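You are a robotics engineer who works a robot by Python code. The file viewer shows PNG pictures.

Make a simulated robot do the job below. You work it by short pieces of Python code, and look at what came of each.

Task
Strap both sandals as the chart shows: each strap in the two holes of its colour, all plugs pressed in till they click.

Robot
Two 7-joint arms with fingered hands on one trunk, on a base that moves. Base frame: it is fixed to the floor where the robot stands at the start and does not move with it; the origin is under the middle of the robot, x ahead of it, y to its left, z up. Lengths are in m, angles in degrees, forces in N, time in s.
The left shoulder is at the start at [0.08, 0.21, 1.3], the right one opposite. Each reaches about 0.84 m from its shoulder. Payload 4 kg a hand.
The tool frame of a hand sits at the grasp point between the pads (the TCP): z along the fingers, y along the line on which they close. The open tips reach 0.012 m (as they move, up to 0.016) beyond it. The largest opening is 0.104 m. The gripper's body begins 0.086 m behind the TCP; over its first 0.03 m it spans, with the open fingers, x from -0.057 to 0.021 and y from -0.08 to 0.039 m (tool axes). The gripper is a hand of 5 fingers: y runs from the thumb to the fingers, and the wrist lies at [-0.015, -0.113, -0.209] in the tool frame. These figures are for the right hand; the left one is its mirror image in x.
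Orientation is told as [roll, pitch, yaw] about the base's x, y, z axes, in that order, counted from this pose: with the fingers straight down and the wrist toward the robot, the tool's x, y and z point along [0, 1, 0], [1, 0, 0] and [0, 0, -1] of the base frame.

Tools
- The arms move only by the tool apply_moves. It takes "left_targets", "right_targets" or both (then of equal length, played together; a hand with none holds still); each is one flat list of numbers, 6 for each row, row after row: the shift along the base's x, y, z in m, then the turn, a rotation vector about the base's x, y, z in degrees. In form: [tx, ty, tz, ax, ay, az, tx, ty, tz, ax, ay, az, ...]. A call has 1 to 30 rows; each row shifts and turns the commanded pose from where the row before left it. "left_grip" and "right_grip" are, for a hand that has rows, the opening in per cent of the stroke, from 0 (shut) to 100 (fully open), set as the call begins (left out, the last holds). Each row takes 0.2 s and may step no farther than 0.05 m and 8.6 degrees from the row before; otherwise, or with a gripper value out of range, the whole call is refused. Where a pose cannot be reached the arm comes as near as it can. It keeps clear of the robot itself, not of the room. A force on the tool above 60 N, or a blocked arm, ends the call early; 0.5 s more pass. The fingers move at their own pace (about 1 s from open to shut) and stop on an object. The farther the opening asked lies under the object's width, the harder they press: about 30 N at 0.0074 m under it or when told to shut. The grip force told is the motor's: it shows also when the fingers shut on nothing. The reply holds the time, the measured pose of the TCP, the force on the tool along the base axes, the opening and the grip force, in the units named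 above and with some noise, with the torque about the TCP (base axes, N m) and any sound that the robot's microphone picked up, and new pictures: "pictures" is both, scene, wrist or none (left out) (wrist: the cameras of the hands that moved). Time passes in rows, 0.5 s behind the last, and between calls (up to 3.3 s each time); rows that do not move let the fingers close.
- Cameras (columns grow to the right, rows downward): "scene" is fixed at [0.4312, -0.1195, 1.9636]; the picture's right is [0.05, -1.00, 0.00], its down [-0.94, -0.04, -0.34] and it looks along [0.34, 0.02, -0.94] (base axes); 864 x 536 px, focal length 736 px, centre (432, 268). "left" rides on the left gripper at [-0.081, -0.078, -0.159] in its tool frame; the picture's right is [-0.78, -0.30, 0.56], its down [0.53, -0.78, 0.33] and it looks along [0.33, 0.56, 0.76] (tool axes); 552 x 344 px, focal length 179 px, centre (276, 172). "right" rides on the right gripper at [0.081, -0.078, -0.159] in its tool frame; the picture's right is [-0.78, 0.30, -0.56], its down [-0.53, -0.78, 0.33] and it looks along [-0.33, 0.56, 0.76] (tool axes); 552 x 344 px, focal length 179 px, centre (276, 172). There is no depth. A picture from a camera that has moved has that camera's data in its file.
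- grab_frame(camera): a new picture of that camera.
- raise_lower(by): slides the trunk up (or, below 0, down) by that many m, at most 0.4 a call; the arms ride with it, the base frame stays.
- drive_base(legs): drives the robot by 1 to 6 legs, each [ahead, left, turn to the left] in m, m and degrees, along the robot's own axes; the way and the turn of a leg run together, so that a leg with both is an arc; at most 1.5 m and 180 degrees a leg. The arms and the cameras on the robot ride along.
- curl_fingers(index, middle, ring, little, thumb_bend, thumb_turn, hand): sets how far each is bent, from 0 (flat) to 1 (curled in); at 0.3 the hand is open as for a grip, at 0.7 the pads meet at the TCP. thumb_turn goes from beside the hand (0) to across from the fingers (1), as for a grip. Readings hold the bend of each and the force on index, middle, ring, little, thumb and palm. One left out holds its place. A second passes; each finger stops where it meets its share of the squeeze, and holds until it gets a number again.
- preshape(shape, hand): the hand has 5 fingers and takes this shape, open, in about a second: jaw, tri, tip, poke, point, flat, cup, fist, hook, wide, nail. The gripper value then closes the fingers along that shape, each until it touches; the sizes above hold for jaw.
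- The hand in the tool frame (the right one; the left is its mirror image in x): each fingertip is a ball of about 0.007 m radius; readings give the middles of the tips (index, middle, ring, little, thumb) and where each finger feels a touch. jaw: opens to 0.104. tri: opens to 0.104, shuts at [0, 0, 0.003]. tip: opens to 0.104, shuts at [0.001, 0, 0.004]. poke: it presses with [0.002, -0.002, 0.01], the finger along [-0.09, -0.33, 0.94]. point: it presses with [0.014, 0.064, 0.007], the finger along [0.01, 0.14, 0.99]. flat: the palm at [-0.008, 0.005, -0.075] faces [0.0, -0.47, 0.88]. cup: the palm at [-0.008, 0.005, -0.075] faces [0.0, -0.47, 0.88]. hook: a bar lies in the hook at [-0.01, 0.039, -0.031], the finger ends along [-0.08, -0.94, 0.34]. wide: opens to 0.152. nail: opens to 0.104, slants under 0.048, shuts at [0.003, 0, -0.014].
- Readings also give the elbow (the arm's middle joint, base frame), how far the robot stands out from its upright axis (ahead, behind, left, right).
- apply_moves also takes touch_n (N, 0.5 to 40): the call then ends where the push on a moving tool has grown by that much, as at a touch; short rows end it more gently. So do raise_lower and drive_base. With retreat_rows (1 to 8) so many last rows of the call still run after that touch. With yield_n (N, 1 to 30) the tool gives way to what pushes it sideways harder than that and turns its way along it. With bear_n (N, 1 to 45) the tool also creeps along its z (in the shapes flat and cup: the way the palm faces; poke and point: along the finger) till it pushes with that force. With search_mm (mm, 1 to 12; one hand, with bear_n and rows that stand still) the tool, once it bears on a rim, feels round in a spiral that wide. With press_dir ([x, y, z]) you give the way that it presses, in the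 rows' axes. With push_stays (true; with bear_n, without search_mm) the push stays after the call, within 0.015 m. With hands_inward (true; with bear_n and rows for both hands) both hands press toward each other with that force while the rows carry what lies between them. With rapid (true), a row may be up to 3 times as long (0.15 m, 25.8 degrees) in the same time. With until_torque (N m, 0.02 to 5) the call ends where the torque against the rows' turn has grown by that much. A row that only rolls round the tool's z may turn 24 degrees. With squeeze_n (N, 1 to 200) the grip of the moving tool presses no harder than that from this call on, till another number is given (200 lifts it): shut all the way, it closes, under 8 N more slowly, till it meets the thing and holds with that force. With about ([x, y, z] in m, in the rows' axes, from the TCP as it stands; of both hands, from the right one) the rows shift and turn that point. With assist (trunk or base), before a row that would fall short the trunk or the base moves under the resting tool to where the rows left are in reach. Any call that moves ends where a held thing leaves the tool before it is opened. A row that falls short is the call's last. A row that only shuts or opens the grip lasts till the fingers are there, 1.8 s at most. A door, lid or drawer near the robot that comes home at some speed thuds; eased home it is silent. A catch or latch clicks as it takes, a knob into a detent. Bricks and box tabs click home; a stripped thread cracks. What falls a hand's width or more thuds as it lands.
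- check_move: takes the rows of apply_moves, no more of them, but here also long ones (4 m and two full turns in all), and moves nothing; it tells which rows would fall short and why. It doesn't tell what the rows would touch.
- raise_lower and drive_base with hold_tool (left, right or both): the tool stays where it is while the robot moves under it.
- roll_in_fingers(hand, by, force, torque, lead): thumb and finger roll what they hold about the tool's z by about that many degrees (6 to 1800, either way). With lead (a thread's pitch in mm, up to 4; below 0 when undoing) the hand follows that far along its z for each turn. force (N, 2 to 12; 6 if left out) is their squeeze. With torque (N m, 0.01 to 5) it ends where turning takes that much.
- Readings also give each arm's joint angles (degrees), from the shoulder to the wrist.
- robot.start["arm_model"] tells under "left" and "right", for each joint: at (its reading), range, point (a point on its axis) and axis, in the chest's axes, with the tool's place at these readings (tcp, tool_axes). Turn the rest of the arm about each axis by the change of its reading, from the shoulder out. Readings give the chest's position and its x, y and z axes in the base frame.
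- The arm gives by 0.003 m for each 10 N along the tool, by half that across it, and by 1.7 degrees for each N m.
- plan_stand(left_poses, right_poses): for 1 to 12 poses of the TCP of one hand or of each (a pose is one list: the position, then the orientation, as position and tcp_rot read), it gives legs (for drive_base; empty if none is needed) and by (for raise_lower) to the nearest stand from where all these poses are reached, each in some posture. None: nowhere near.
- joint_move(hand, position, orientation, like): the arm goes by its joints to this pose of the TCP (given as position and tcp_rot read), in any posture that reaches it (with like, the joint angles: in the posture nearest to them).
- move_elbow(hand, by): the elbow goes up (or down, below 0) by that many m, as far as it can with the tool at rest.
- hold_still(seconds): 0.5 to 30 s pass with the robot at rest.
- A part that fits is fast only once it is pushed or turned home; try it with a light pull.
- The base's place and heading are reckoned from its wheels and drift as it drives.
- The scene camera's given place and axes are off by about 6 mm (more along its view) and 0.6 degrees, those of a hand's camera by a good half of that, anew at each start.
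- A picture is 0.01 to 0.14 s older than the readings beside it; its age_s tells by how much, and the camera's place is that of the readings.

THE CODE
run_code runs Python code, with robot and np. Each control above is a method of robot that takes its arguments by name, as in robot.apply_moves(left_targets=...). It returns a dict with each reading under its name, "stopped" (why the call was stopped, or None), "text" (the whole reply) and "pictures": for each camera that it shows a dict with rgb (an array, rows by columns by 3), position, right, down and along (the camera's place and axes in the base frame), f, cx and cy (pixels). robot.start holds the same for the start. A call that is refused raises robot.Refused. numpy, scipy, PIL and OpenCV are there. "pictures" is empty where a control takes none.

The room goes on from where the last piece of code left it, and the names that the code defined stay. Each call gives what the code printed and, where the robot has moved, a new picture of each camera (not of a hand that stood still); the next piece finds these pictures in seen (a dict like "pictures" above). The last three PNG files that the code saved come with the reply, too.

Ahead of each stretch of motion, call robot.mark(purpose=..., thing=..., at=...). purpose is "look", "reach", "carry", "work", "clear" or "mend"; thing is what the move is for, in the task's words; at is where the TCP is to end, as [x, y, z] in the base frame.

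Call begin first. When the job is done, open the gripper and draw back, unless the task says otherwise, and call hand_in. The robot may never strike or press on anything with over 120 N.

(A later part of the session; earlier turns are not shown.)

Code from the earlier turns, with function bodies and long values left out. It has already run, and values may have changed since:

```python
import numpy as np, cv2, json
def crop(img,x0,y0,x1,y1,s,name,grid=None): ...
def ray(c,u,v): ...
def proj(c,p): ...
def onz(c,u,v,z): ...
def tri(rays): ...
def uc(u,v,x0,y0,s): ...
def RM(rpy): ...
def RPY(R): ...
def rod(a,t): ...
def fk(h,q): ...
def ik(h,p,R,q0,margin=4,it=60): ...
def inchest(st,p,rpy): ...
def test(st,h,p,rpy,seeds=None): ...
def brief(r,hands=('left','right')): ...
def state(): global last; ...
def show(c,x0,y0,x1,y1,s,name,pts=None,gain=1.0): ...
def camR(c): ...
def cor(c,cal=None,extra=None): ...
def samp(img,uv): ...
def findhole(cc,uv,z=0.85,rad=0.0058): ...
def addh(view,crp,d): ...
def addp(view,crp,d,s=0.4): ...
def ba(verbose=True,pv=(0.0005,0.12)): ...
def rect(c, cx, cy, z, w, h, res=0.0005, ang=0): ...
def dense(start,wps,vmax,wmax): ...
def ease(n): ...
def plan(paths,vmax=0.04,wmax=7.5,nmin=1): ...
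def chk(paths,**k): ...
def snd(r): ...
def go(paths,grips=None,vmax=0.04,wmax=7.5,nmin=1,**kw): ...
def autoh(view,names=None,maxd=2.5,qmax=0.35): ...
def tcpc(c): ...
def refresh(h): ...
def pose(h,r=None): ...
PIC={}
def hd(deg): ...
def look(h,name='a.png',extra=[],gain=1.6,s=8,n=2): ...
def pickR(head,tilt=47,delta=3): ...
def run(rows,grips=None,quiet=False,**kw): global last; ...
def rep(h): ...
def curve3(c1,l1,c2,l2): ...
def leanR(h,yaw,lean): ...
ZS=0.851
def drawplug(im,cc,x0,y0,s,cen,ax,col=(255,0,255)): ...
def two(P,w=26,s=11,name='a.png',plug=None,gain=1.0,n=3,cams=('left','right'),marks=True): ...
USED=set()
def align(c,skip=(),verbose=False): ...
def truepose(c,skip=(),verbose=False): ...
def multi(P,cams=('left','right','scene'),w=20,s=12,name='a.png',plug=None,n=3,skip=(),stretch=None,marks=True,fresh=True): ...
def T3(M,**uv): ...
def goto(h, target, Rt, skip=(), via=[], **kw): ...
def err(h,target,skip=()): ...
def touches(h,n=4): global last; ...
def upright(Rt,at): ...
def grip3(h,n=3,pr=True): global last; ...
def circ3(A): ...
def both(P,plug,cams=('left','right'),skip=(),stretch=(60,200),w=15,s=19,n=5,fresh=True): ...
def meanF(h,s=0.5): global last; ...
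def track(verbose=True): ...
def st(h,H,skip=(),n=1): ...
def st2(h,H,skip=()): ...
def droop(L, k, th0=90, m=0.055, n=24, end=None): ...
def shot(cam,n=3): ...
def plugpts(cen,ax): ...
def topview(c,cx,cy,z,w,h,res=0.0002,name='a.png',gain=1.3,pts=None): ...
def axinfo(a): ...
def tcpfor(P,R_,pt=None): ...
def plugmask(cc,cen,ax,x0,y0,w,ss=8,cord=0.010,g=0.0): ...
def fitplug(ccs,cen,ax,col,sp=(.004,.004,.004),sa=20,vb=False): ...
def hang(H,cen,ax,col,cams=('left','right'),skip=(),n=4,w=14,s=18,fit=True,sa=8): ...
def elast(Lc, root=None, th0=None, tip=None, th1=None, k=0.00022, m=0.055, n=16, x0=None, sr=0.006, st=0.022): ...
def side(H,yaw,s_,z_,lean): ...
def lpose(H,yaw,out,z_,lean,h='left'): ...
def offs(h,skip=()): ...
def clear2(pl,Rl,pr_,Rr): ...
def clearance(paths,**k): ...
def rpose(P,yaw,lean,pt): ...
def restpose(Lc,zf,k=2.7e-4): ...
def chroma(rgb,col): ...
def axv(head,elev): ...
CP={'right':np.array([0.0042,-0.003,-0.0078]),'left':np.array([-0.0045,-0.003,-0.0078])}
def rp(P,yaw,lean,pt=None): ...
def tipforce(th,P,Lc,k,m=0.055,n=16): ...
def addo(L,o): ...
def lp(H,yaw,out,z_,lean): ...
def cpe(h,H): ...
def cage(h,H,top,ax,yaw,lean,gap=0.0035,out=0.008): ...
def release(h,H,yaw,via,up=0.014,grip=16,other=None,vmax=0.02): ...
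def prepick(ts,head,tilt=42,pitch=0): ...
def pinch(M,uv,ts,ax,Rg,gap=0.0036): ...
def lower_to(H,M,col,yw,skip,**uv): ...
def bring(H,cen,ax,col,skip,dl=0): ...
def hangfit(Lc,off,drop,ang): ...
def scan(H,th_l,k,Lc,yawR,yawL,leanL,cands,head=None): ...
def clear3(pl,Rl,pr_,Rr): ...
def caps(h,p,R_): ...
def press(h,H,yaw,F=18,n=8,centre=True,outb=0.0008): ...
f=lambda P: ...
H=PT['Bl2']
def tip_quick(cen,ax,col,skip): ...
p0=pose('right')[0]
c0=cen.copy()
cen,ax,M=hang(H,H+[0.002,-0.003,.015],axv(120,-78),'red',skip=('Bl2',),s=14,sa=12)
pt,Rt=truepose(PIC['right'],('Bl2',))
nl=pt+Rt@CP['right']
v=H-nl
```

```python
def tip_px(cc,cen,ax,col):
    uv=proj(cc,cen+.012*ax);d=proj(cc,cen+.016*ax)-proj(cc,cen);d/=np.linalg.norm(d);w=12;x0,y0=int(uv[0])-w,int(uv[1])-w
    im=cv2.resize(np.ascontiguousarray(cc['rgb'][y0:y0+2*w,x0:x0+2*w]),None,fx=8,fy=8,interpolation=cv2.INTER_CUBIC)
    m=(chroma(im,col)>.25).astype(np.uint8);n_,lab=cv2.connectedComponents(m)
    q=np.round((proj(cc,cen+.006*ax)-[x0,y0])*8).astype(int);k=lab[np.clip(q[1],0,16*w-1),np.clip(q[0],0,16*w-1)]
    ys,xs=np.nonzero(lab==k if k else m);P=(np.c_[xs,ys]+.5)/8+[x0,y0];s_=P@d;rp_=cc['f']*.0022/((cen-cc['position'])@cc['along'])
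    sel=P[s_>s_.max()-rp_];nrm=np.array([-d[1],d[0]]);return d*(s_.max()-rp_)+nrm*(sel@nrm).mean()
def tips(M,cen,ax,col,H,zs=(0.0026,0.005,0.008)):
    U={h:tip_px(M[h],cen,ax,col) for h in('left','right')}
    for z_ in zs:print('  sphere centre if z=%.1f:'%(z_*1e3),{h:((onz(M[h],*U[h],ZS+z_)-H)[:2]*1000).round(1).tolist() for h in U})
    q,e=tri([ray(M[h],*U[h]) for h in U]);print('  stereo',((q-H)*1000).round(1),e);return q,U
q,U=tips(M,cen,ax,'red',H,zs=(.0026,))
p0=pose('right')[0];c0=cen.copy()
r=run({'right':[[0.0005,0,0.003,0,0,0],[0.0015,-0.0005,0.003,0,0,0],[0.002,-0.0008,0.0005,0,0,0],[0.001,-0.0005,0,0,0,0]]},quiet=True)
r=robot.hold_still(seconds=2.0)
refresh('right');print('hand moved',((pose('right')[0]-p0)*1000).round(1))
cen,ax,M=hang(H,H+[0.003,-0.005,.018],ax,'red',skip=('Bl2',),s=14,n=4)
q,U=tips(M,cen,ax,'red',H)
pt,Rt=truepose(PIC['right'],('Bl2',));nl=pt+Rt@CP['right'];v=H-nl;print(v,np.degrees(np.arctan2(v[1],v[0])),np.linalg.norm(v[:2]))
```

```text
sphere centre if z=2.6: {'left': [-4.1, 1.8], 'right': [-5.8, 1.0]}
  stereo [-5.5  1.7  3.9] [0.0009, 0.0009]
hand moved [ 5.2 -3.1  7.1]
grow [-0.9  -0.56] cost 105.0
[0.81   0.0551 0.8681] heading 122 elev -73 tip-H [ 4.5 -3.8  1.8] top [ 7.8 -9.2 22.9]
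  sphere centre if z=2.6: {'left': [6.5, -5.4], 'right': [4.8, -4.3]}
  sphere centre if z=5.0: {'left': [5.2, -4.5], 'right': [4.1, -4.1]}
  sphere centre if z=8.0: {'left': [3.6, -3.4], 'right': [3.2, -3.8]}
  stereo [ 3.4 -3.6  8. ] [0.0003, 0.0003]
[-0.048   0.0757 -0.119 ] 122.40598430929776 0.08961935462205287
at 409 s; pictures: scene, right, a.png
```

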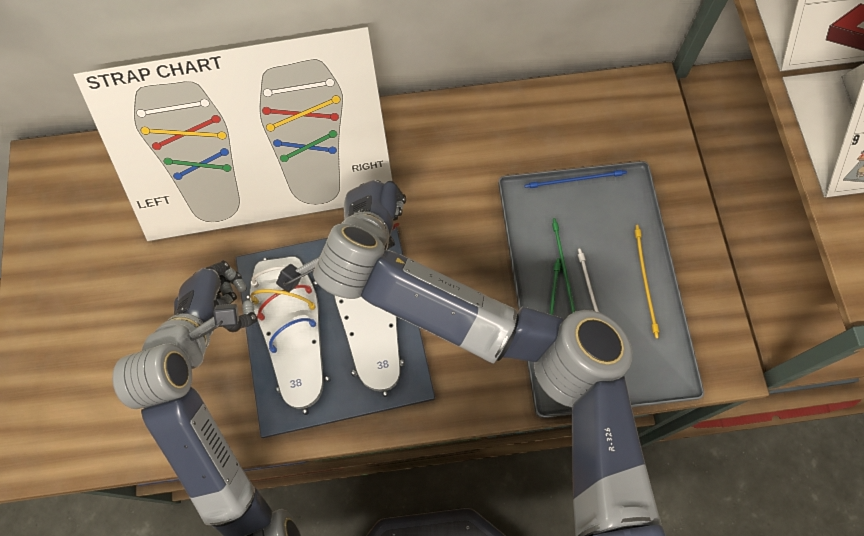

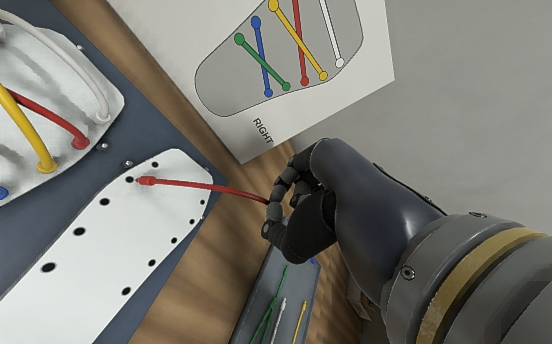

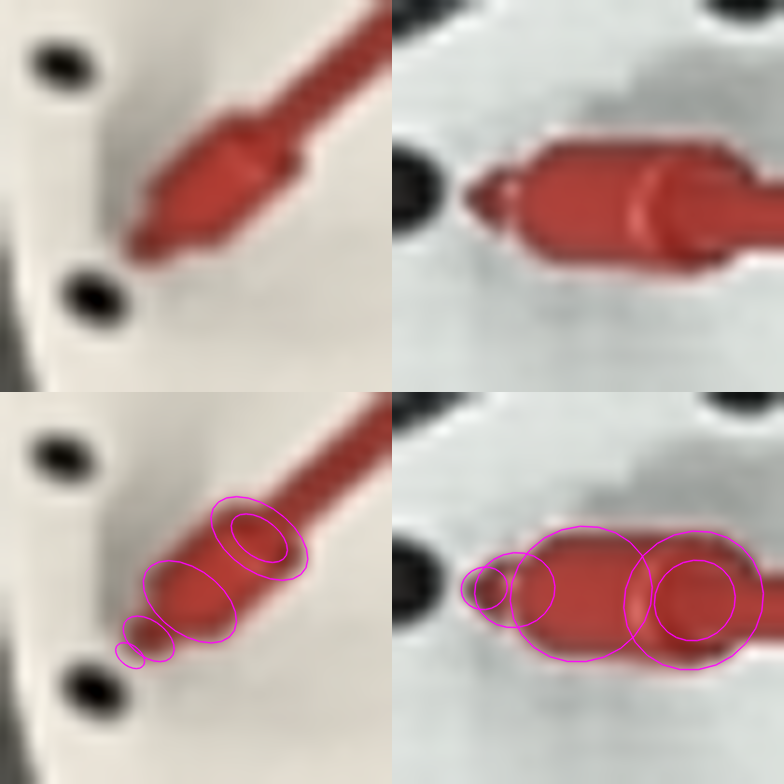

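```python
r=run({'right':[[-0.0016,0.0015,-0.001,0,0,0],[-0.0015,0.0015,-0.001,0,0,0],[0]*6,[0]*6]},quiet=True)
cen,ax,M=hang(H,H+[0.002,-0.004,.018],ax,'red',skip=('Bl2',),s=14,n=3,fit=False)
q,U=tips(M,cen,ax,'red',H,zs=(.006,))
d=(H-q)+[0.0003,-0.0005,0];d[2]=0;print(d*1000)
if np.linalg.norm(d)<0.003:
    r=run({'right':[[d[0],d[1],-0.0008,0,0,0],[0,0,-0.0015,0,0,0],[0,0,-0.0015,0,0,0],[0,0,-0.0015,0,0,0],[0,0,-0.001,0,0,0],[0]*6]},quiet=True)
    cen,ax,M=hang(H,H+[0.002,-0.003,.015],axv(120,-78),'red',skip=('Bl2',),s=14,sa=12)
    q,U=tips(M,cen,ax,'red',H,zs=(.0015,))
    pt,Rt=truepose(PIC['right'],('Bl2',));nl=pt+Rt@CP['right'];v=H-nl;print(v,np.degrees(np.arctan2(v[1],v[0])),np.linalg.norm(v[:2]))
```

```text
[0.805  0.0589 0.869 ] heading 122 elev -73 tip-H [-0.4 -0.1  2.7] top [ 2.9 -5.5 23.7]
  sphere centre if z=6.0: {'left': [1.0, -2.7], 'right': [-0.4, -1.2]}
  stereo [-2.2 -0.5 12.2] [0.0001, 0.0001]
[ 2.5199 -0.0056  0.    ]
grow [-0.73 -0.42] cost 139.0
[0.8041 0.0639 0.8655] heading 123 elev -69 tip-H [-2.   5.8 -0.5] top [ 2.2 -0.8 20.1]
  sphere centre if z=1.5: {'left': [-0.8, 4.7], 'right': [-1.9, 5.5]}
  stereo [-2.9  5.9  5.4] [0.0001, 0.0001]
[-0.0474  0.0727 -0.1105] 123.11047652936368 0.08677042206279761
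at 412 s; pictures: scene, right, a.png
```

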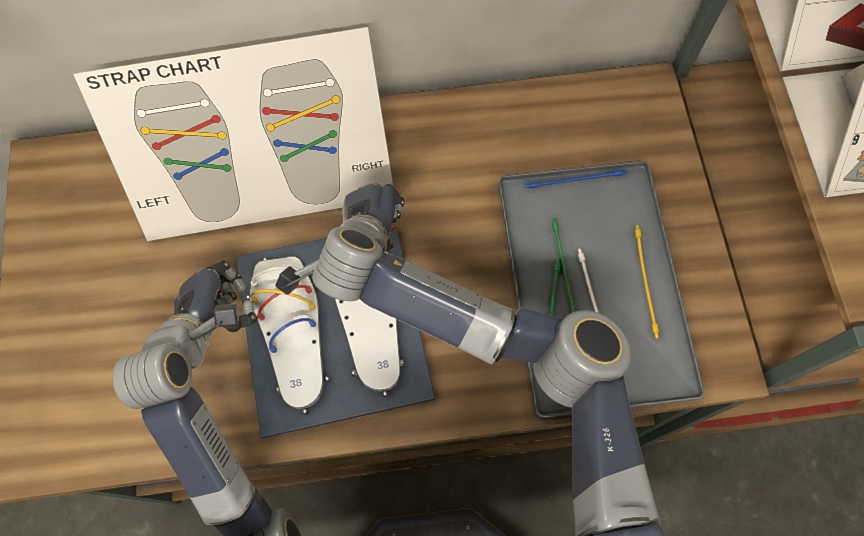

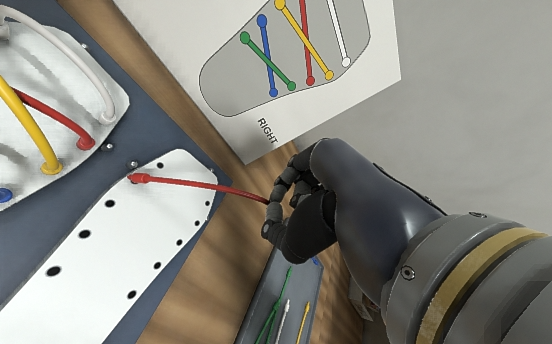

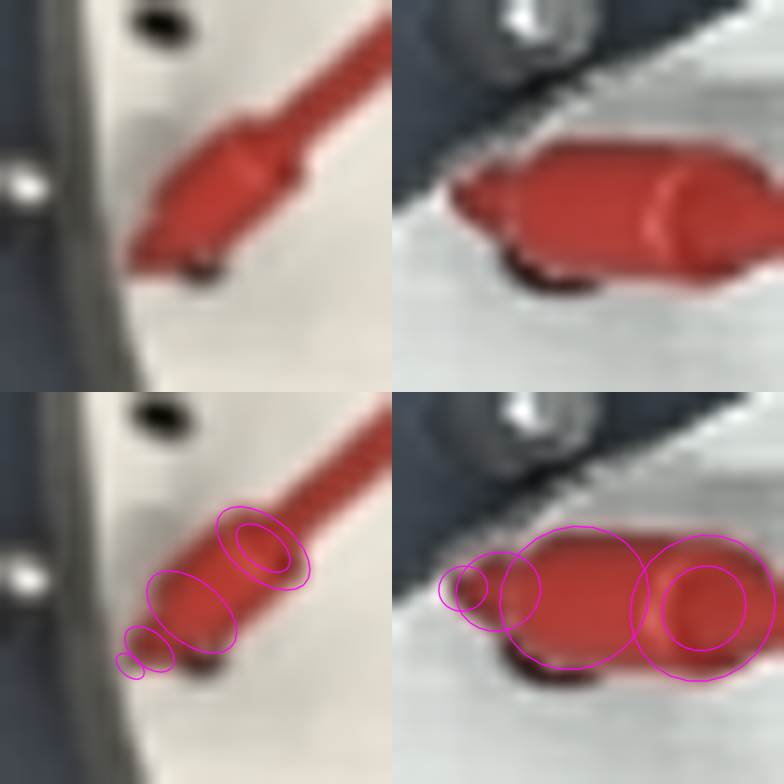

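```python
r=run({'right':[[-0.0005,0,0.003,0,0,0],[-0.001,0,0.003,0,0,0],[-0.0005,0,0.001,0,0,0]]},quiet=True)
r=robot.hold_still(seconds=2.0)
cen,ax,M=hang(H,H+[0.002,-0.005,.018],axv(122,-72),'red',skip=('Bl2',),s=14,n=4,fit=False)
pt,Rt=truepose(PIC['right'],('Bl2',));nl=pt+Rt@CP['right'];v=H-nl;zs=-v[2]-0.115+0.0026;print(v,zs)
q,U=tips(M,cen,ax,'red',H,zs=(zs,))
e=(onz(M['right'],*U['right'],ZS+zs)-H)*1000;print('lateral',(e@hd(32)).round(1),'in-plane',(e@hd(122)).round(1))
```

```text
[0.805  0.0579 0.869 ] heading 122 elev -72 tip-H [-0.6 -0.8  2.8] top [ 3.  -6.6 23.7]
[-0.0456  0.0728 -0.1166] 0.0042363917064601134
  sphere centre if z=4.2: {'left': [0.8, 0.4], 'right': [-0.8, 0.7]}
  stereo [-1.4  1.3  7.8] [0.0005, 0.0005]
lateral -0.3 in-plane 1.0
at 415 s; pictures: scene, right, a.png
```

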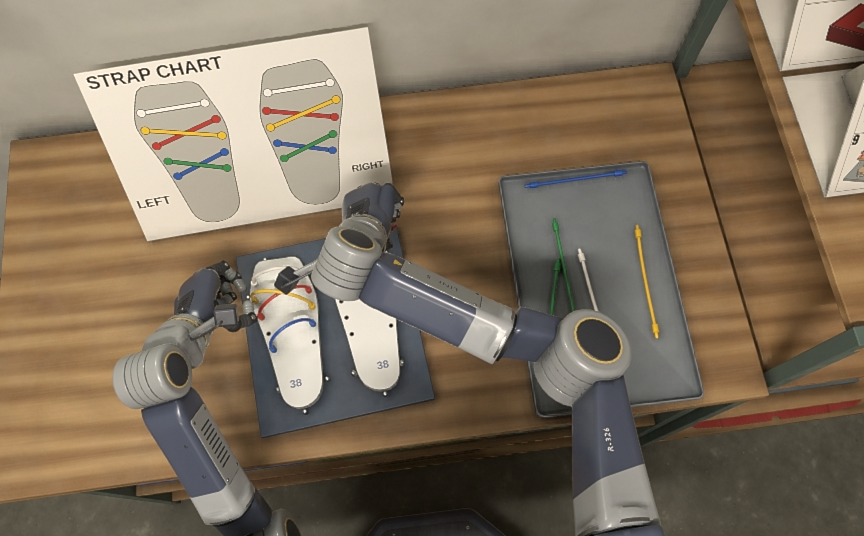

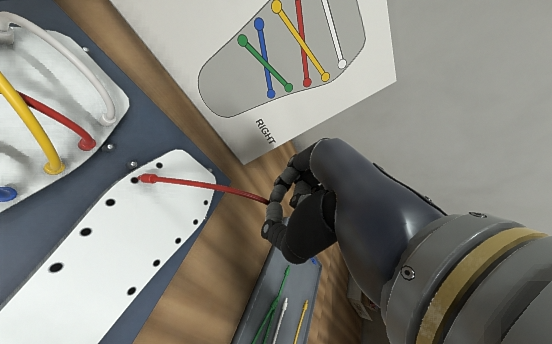

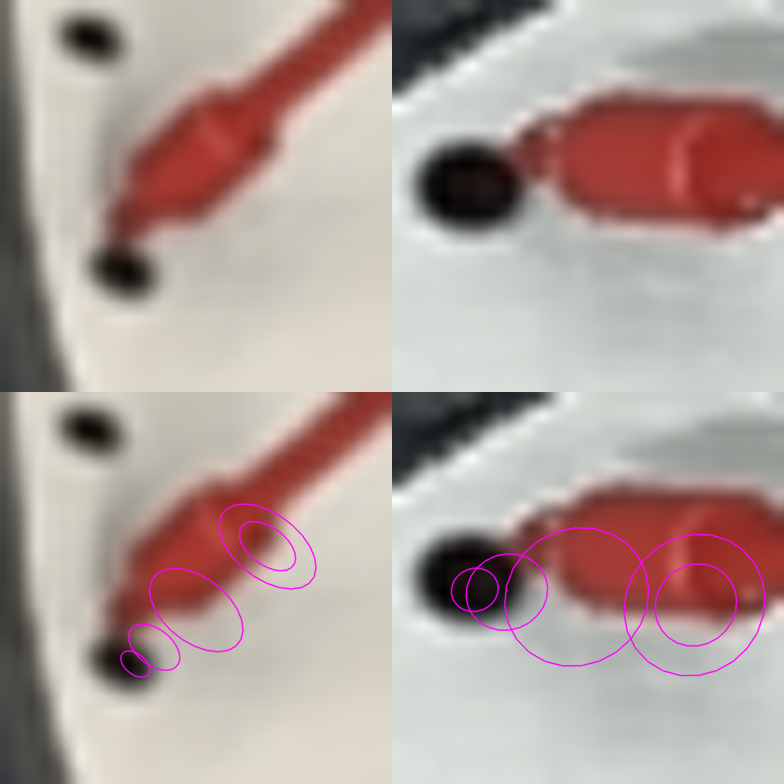

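```python
def tipman(M,H,zs,hdg,**uv):
    R_={h:ray(M[h],*uc(p[0]-M[h]['off'],p[1],*M[h]['crop'])) for h,p in uv.items()}
    for h,p in uv.items():
        e=(onz(M[h],*uc(p[0]-M[h]['off'],p[1],*M[h]['crop']),ZS+zs)-H)*1000;print(h,e.round(1),'lateral',(e@hd(hdg-90)).round(1),'in-plane',(e@hd(hdg)).round(1))
    q,er=tri(list(R_.values()));print('stereo',((q-H)*1000).round(1),er);return e/1000
e=tipman(M,H,0.005,120,left=(126,221),right=(541,153))
d=-e-0.001*hd(120);d[2]=0;print(d*1000)
r=run({'right':[[d[0]/3,d[1]/3,0.0003,0,0,0]]*3+[[0]*6]*4},quiet=True)
cen,ax,M=hang(H,H+[0.002,-0.005,.018],axv(122,-72),'red',skip=('Bl2',),s=14,n=4,fit=False)
pt,Rt=truepose(PIC['right'],('Bl2',));nl=pt+Rt@CP['right'];v=H-nl;print(v)
```

```text
left [3.4 1.  5. ] lateral 3.4 in-plane -0.9
right [3.5 0.2 5. ] lateral 3.1 in-plane -1.5
stereo [4.2 0.2 3.2] [0.0002, 0.0002]
[-2.9674 -1.081   0.    ]
[0.805  0.0579 0.869 ] heading 122 elev -72 tip-H [-0.6 -0.8  2.8] top [ 3.  -6.6 23.7]
[-0.0423  0.0736 -0.1181]
at 416 s; pictures: scene, right, a.png
```

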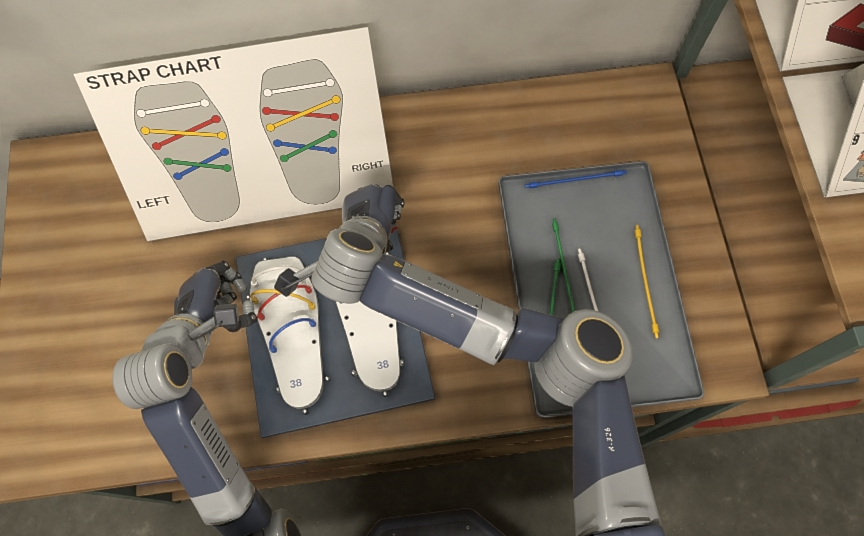

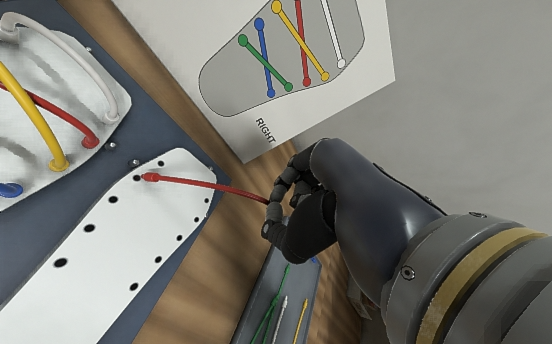

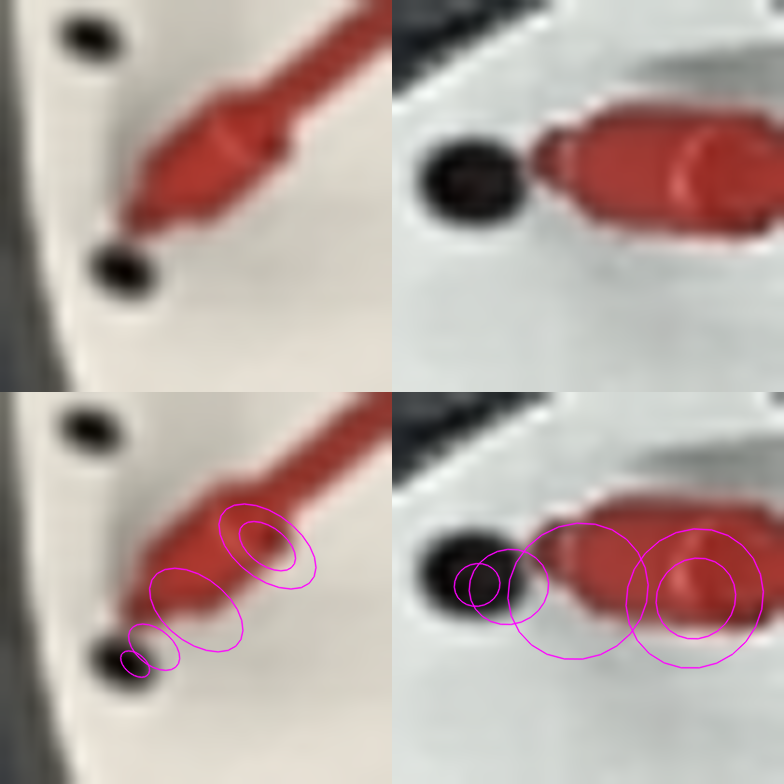

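```python
zs=0.0058;ax=axv(120,-72)
e=tipman(M,H,zs,120,left=(140,222),right=(561,160))
def trk(c_in):
    c_,_=shot('right',1);cc=align(c_,('Bl2',));c2,a2=fitplug([cc],c_in,ax,'red',sp=(.003,.003,.00005),sa=.3);return c2
c2=trk(H+e-.0134*ax);bias=e-(c2+.0134*ax-H);print('bias',bias*1000)
for i in range(10):
    r=robot.hold_still(seconds=0.5);c2=trk(c2);e=c2+.0134*ax-H+bias;lat,inp=e@hd(30)*1000,e@hd(120)*1000;print(r['t'],round(lat,2),round(inp,2))
    if abs(lat)<0.5:break
```

```text
left [ 3.1 -0.2  5.8] lateral 2.6 in-plane -1.7
right [ 3.7 -1.1  5.8] lateral 2.7 in-plane -2.8
stereo [ 4.8 -1.4  2.4] [0.0, 0.0]
bias [-0.0386  0.2046 -0.0003]
416.8 2.75 -2.8
417.9 2.82 -2.9
418.5 2.79 -2.92
419.1 2.76 -2.87
419.7 2.85 -2.87
420.2 2.79 -2.85
420.7 2.76 -2.89
421.5 2.82 -2.87
422.0 2.75 -2.89
422.8 2.85 -2.86
at 423 s; pictures: scene
```

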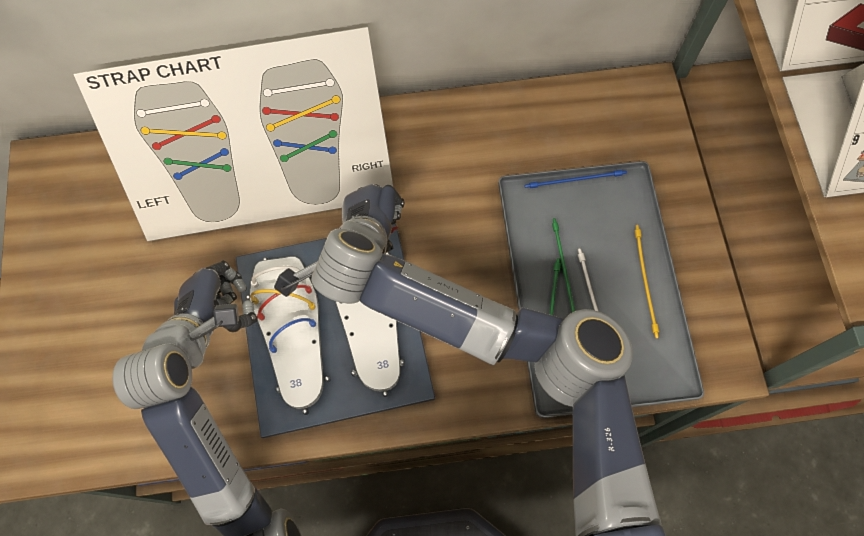

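```python
r=run({'right':[[0,0,0.003,0,0,0]]*2+[[0]*6]*6},quiet=True)
cen,ax,M=hang(H,H+[0.001,-0.005,.022],axv(122,-72),'red',skip=('Bl2',),s=14,n=4,fit=True)
pt,Rt=truepose(PIC['right'],('Bl2',));nl=pt+Rt@CP['right'];v=H-nl;print(v)
print('sphere by fit',((cen+.0134*ax-H)*1000).round(1))
```

```text
grow [-0.9  -0.61] cost 102.0
[0.8052 0.057  0.8723] heading 120 elev -72 tip-H [-0.3 -1.6  6.1] top [ 3.1 -7.4 27. ]
[-0.0425  0.0729 -0.1239]
sphere by fit [ 0.1 -2.3  8.6]
at 424 s; pictures: scene, right, a.png
```

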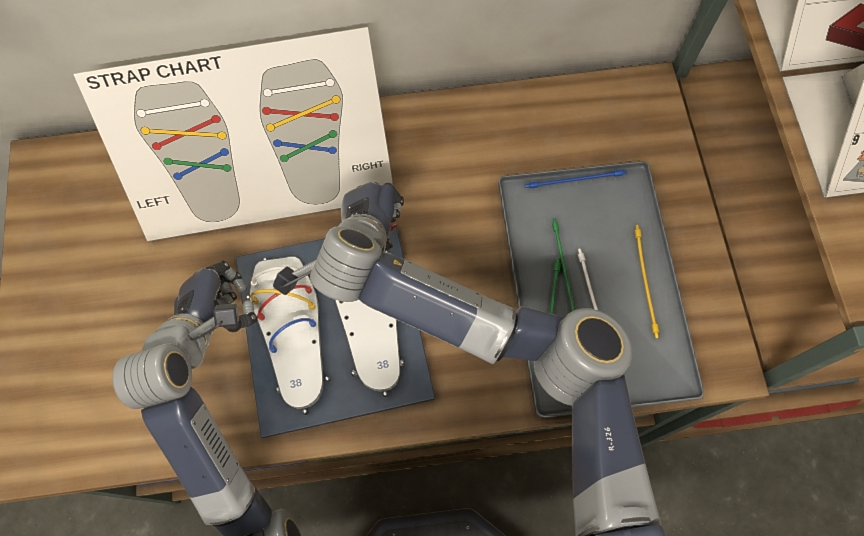

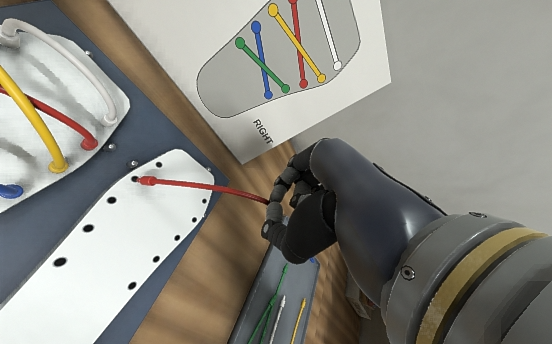

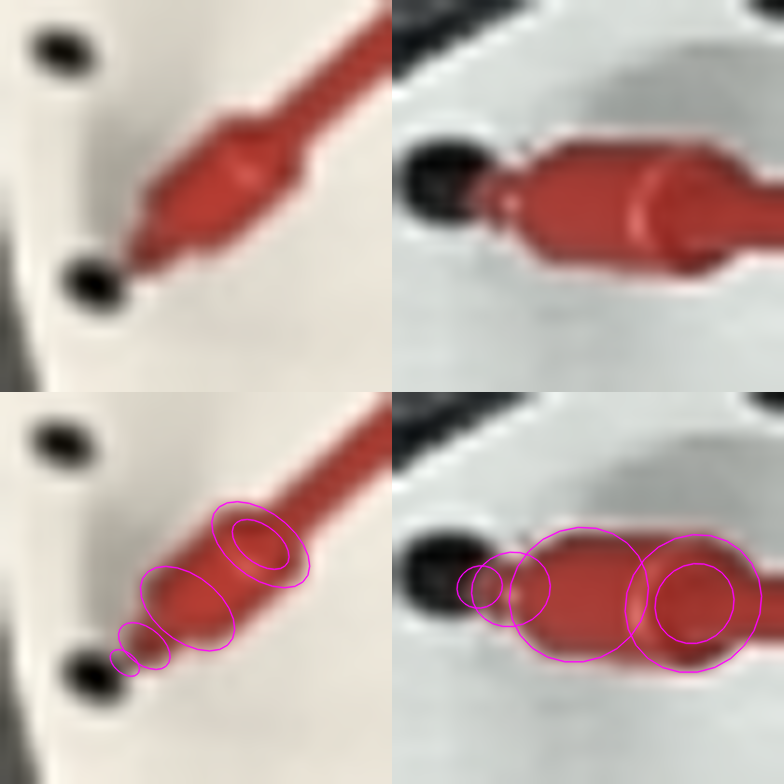

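```python
c2=trk(cen)
for dt in(.5,.7):
    r=robot.hold_still(seconds=dt);c2=trk(c2);e=c2+.0134*ax-H;print(r['t'],(e*1000).round(1))
d=-e-0.0006*hd(120);d[2]=0;print(d*1000)
r=run({'right':[[d[0]/2,d[1]/2,-0.0008,0,0,0]]*2+[[0,0,-0.0012,0,0,0]]*6+[[0]*6]},quiet=True)
cen,ax,M=hang(H,H+[0.002,-0.003,.015],axv(120,-75),'red',skip=('Bl2',),s=14,sa=12)
pt,Rt=truepose(PIC['right'],('Bl2',));nl=pt+Rt@CP['right'];v=H-nl;print(v)
```

```text
424.9 [-0.4 -2.2  8.6]
425.6 [-0.7 -2.2  8.6]
[1.044  1.6503 0.    ]
grow [-0.91 -0.62] cost 97.0
[0.8136 0.0593 0.8665] heading 82 elev -81 tip-H [10.9 -1.2 -0.3] top [10.4 -4.5 21.5]
[-0.0436  0.0714 -0.1158]
at 430 s; pictures: scene, right, a.png
```

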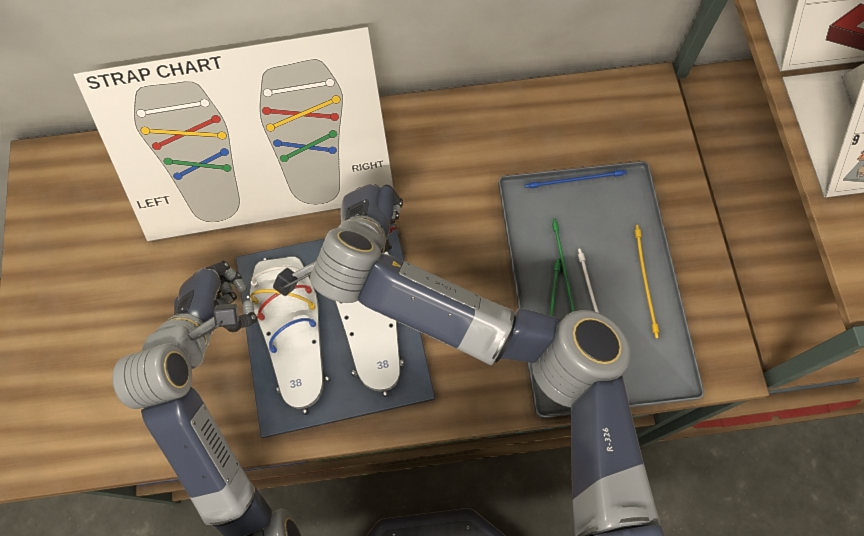

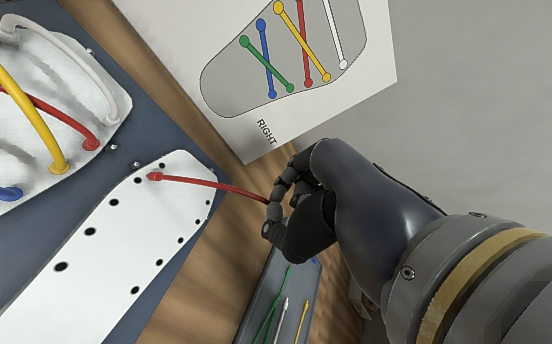

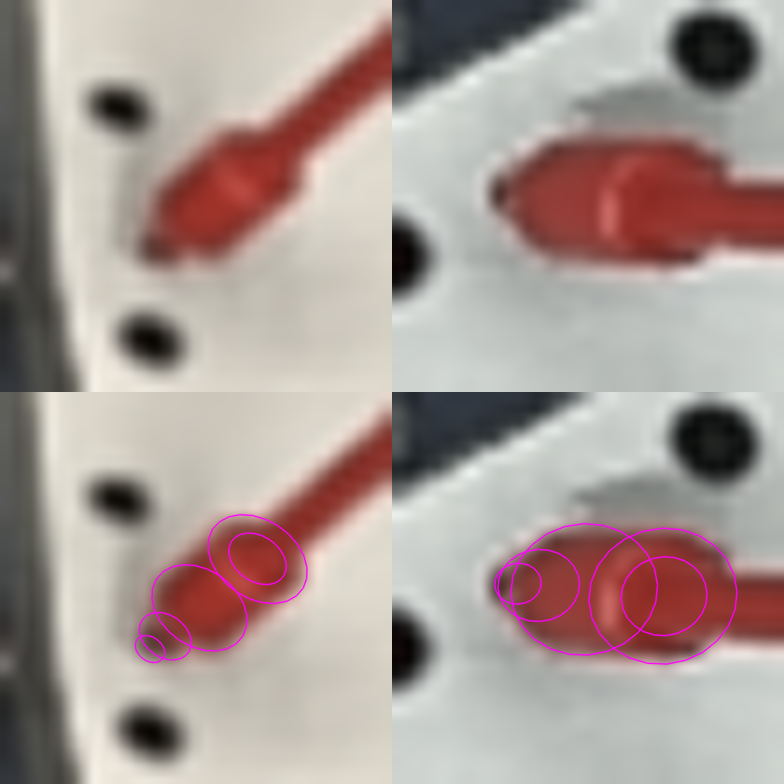

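```python
T=np.r_[(cen+.0134*ax)[:2],ZS];print(T, np.degrees(np.arctan2(*(T-nl)[[1,0]])))
oR=offs('right',('Bl2',));oL=offs('left',('Bl2',));print(oR*1000,oL*1000)
path={'right':addo([rp(T-.077*hd(115)+[0,0,.111],22,-16),rp(T-.077*hd(118)+[0,0,.104],26,-8),rp(T-.078*hd(121)+[0,0,.098],31,0)],oR),'left':addo([lp(T,15,.06,.088,20),lp(T,5,.024,.07,11),lp(T,3,.017,.030,8)],oL)}
cl=clearance(path,vmax=0.018,wmax=5);print(cl,clear2(*lp(T,3,0,.026,6),*path['right'][-1]),clear2(*lp(H,3,0,.03,6),*path['right'][-1]))
chk(path)
```

```text
[0.8138 0.0613 0.851 ] 115.13214169936123
[ 0.2264 -0.2456 -0.2205] [ 0.8499 -0.0505 -0.0108]
[ 0.046  0.037  0.021  0.007 -0.004 -0.014 -0.025 -0.037 -0.027 -0.015  0.006  0.017] 0.015217732500867203 0.020438104786329927
right 7 rows; model err 0.0 q end [ 10.  71. -66.  66.  45. -70.  29.] elbow [ 0.64 -0.34  1.07]
left 7 rows; model err 0.0 q end [ -0.  37. -10.  81.  11. -79.   7.] elbow [0.44 0.13 0.93]
every row is in reach
left fingertips at the last pose, as now bent (base frame): [[0.83, 0.08, 0.888], [0.811, 0.096, 0.92], [0.806, 0.112, 0.926], [0.804, 0.124, 0.931], [0.798, 0.079, 0.89]]
right fingertips at the last pose, as now bent (base frame): [[0.859, -0.002, 0.954], [0.859, -0.017, 0.994], [0.866, -0.033, 1.001], [0.871, -0.042, 1.008], [0.849, -0.01, 0.956]]
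at 430 s; pictures: scene
```

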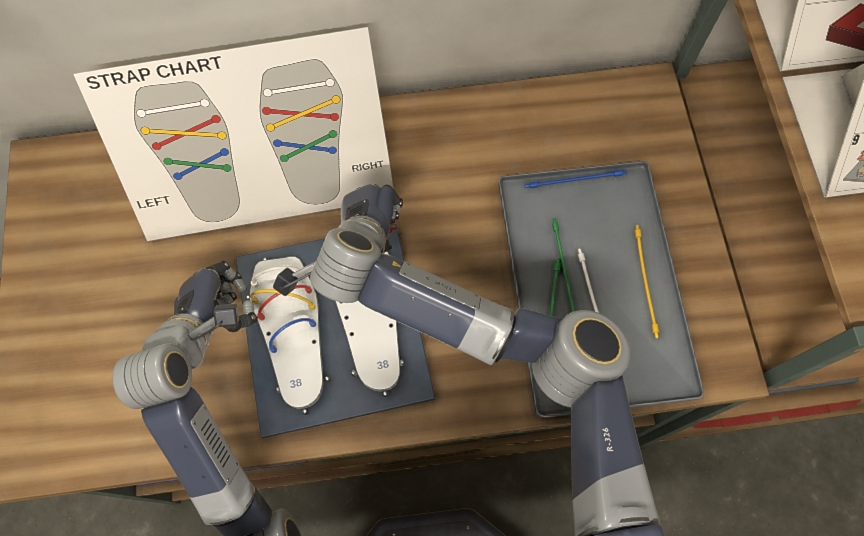

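```python
pathR=addo([rp(T-.077*hd(118)+[0,0,.110],25,-15),rp(T-.077*hd(126)+[0,0,.103],35,-6),rp(T-.078*hd(135)+[0,0,.097],46,2)],oR)
best=None
for yl,ll in((-10,10),(-10,14),(-15,12),(-15,16)):
    pathL=addo([lp(T,5,.10,.09,26),lp(T,yl,.05,.088,20),lp(T,yl,.022,.068,ll+3),lp(T,yl,.015,.030,ll)],oL)
    cl=clearance({'right':pathR,'left':pathL},vmax=0.018,wmax=5);print(yl,ll,cl,clear2(*lp(H,-8,0,.03,6),*pathR[-1]).round(3))
```

```text
-10 10 [0.046 0.045 0.046 0.049 0.054 0.059 0.058 0.05  0.04  0.025 0.007 0.011 0.026 0.036] 0.037
-10 14 [0.046 0.045 0.046 0.049 0.054 0.059 0.058 0.049 0.04  0.028 0.016 0.018 0.03  0.039] 0.037
-15 12 [0.046 0.045 0.045 0.047 0.051 0.056 0.058 0.056 0.052 0.046 0.035 0.019 0.021 0.033 0.042] 0.037
-15 16 [0.046 0.045 0.045 0.047 0.051 0.056 0.058 0.056 0.051 0.046 0.038 0.028 0.03  0.04  0.047] 0.037
at 430 s; pictures: none, as the robot has not moved
```

```python
pathL=addo([lp(T,5,.10,.09,26),lp(T,-15,.05,.088,20),lp(T,-15,.022,.068,17),lp(T,-14,.015,.031,12)],oL)
path={'right':pathR,'left':pathL};print(clearance(path,vmax=0.018,wmax=5).min());chk(path)
robot.mark(purpose='reach',thing='red strap lower plug standing on the right sole',at=lp(T,-10,0,.026,6)[0].tolist())
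r=go(path,vmax=0.018,wmax=5)
cen,ax,M=hang(H,T+[0,0,0.016],np.array([0,0,-1.]),'red',s=14,skip=('Bl2',),sa=12)
```

```text
0.024
right 9 rows; model err 0.0 q end [  8.  72. -61.  56.  57. -65.   5.] elbow [ 0.64 -0.33  1.08]
left 9 rows; model err 0.0 q end [ 12.  43. -23.  72.  34. -77.  -7.] elbow [0.45 0.17 0.95]
every row is in reach
left fingertips at the last pose, as now bent (base frame): [[0.835, 0.072, 0.889], [0.821, 0.095, 0.92], [0.821, 0.113, 0.924], [0.823, 0.125, 0.929], [0.804, 0.081, 0.891]]
right fingertips at the last pose, as now bent (base frame): [[0.873, 0.011, 0.953], [0.878, -0.004, 0.993], [0.889, -0.018, 0.999], [0.896, -0.026, 1.006], [0.866, 0.0, 0.955]]
t433.3 right [0.8733 0.0049 0.9415] [ 2.  -0.1 46. ] F [0.4, 0.6, -1.0] w 0.0002 gf 2.4 tips [5.2, 3.9, -12.7] [3.0, -8.7, -15.5] ff [0.0, 0.0, 0.0, 0.0, 0.5, 0.0] touch [None, None, None, None, [-1.3, -3.2, -7.1]]
t433.3 left [0.8189 0.0773 0.876 ] [-11.7   0.3 -14. ] F [0.4, 0.5, 0.2] w 0.0162 gf 0.0 tips [-2.3, 15.9, -13.1] [-3.0, -16.6, -14.8] ff [0.0, 0.1, 0.1, 0.1, 0.0, 0.0] touch None
grow [-0.56 -0.53] cost 117.0
[0.806  0.0662 0.865 ] heading 113 elev -68 tip-H [ 0.7  8.8 -0.9] top [ 3.9  1.3 19.6]
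at 433 s; pictures: scene, right, left, a.png
```

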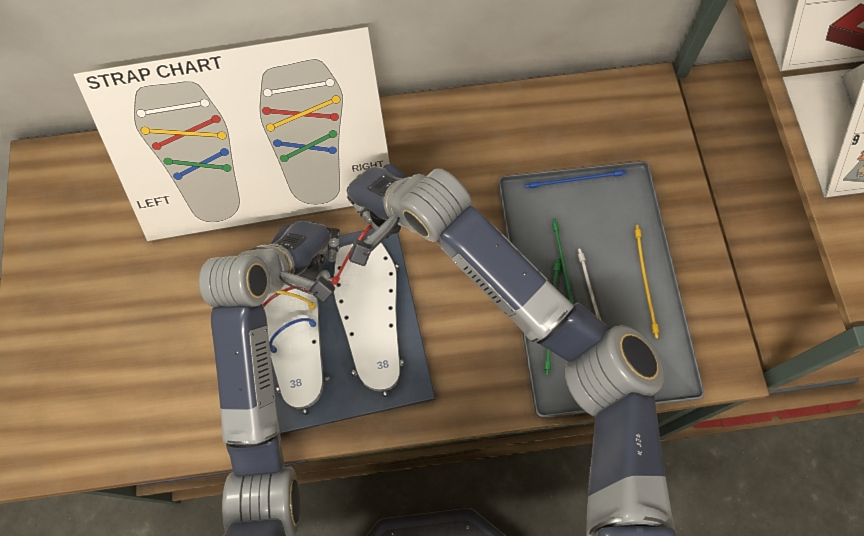

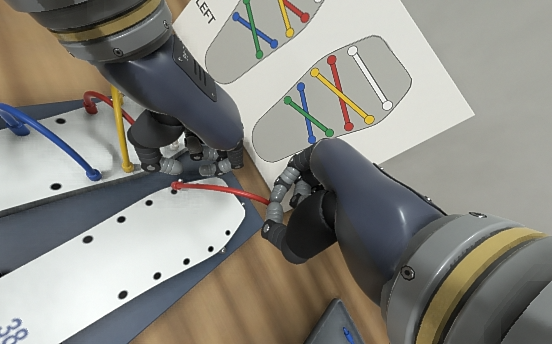

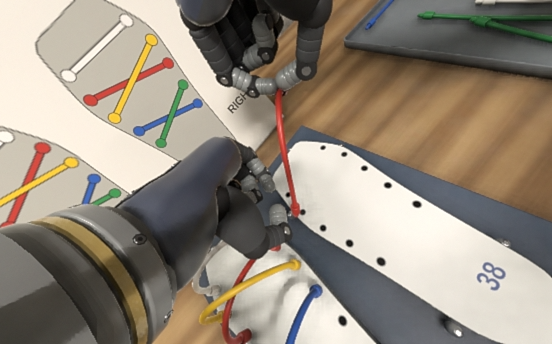

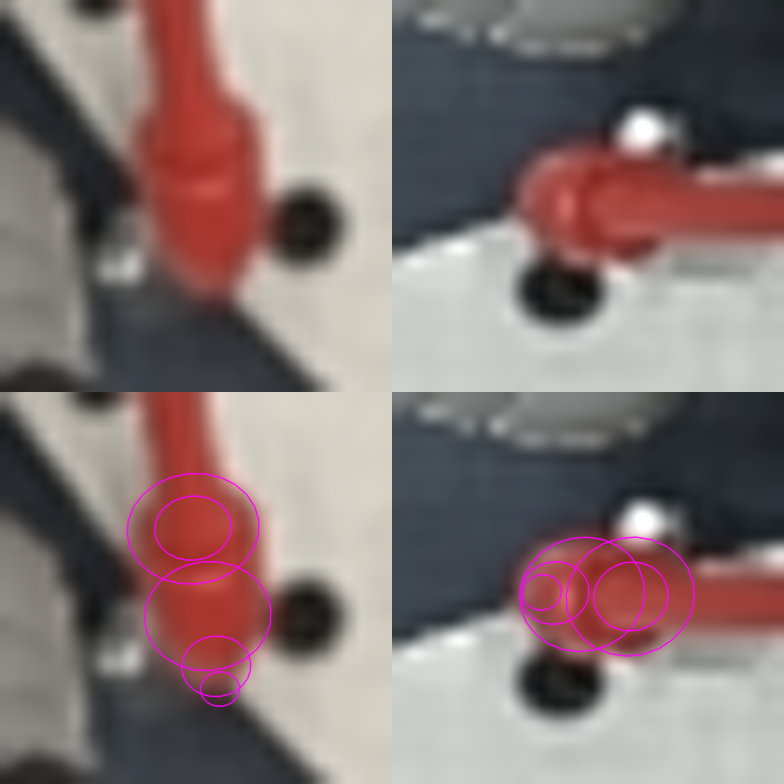

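```python
r=robot.hold_still(seconds=0.8)
cen,ax,M=hang(H,cen,ax,'red',s=14,skip=('Bl2',),sa=8)
top=cen-.006*ax;print(clear2(*lp(top*[1,1,0]+[0,0,ZS],-5,0,.024,2),*pose('right')))
```

```text
grow [-0.52 -0.48] cost 133.0
[0.8061 0.0662 0.8646] heading 112 elev -69 tip-H [ 0.8  8.7 -1.3] top [ 3.9  1.3 19.2]
0.04289310174062938
at 434 s; pictures: scene, a.png
```

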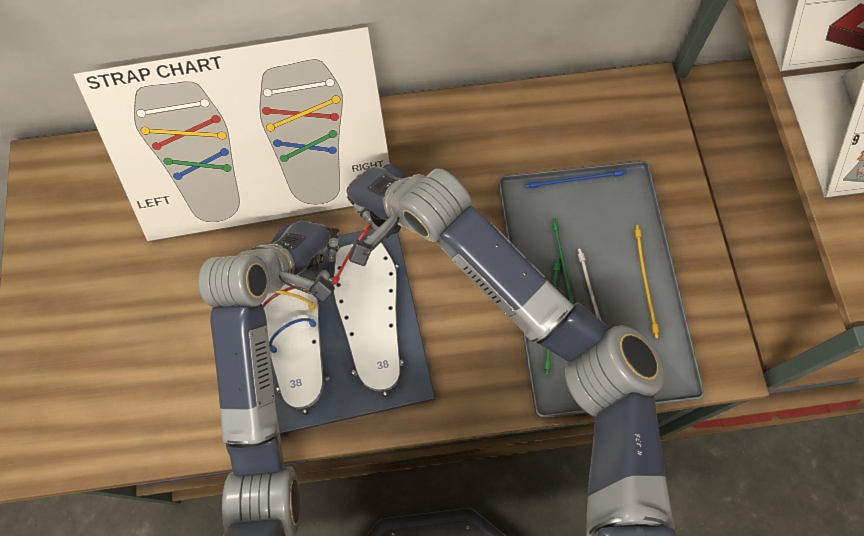

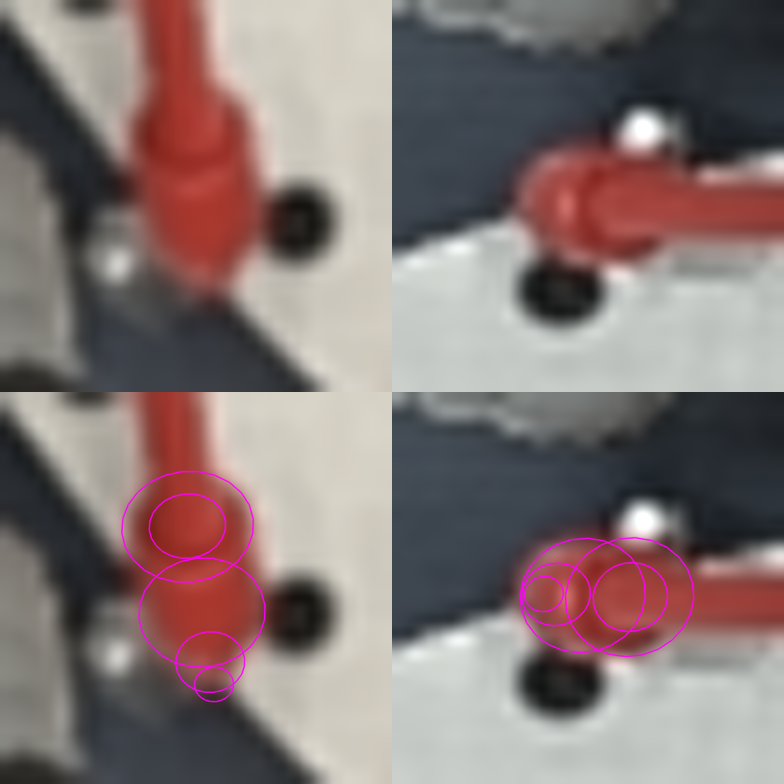

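```python
USED.add('Bl2')
print(clear2(*lp(top*[1,1,0]+[0,0,ZS],8,0,.024,-4),*pose('right')),clear2(*lp(H,8,0,.03,12),*pose('right')))
cage('left',H,top+[0,0,.0005],ax,8,-3,gap=0.0036,out=0.007)
oL=offs('left')
def lc(P,yaw,lean):
    R_=leanR('left',yaw,lean);return (tcpfor(P,R_,CP['left']),R_)
nl=H+cpe('left',H)
robot.mark(purpose='carry',thing='red strap plug to right sandal inner hole 2',at=lc(H+[0,0,.03],8,11)[0].tolist())
r=go({'left':addo([lc(nl+[0,0,.006],8,0),lc(H+[0.0015,-0.003,.031],8,12)],oL)},vmax=0.005,wmax=5)
nl=H+cpe('left',H);print('cord point-H',((nl-H)*1000).round(1))
ax=axv(120,-83)
cen,ax,M=hang(H,nl+.0098*ax,ax,'red',s=14,fit=False)
```

```text
0.01303472361865594 0.023920680753654517
open: cord point-H [ 3.7 -0.4 23.8] wanted [ 4.4  0.1 23.1] [-1.3, -0.3, -0.3]
t437.5 left [0.8093 0.0682 0.8661] [2.8 0.  7.7] F [0.1, -0.06, 0.04] w 0.0 gf 2.9 tips [-5.5, 6.0, -12.4] [-2.7, -11.1, -15.5] ff [0.0, 0.0, 0.0, 0.0, 0.0, 0.0] touch None
shut: cord point-H [ 4.2 -0.5 23.8]
t439.0 left [0.8079 0.0634 0.8737] [-11.8  -0.    8.1] F [-0.4, -0.3, 0.1] w 0.0 gf 2.8 tips [-5.5, 6.0, -12.4] [-2.7, -11.1, -15.5] ff [0.0, 0.0, 0.0, 0.0, 0.0, 0.0] touch None
cord point-H [ 3.  -2.  30.8]
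[0.8054 0.0619 0.8721] heading 120 elev -83 tip-H [1.4 0.8 5.2] top [ 2.7 -1.6 27. ]
at 439 s; pictures: scene, left, a.png
```

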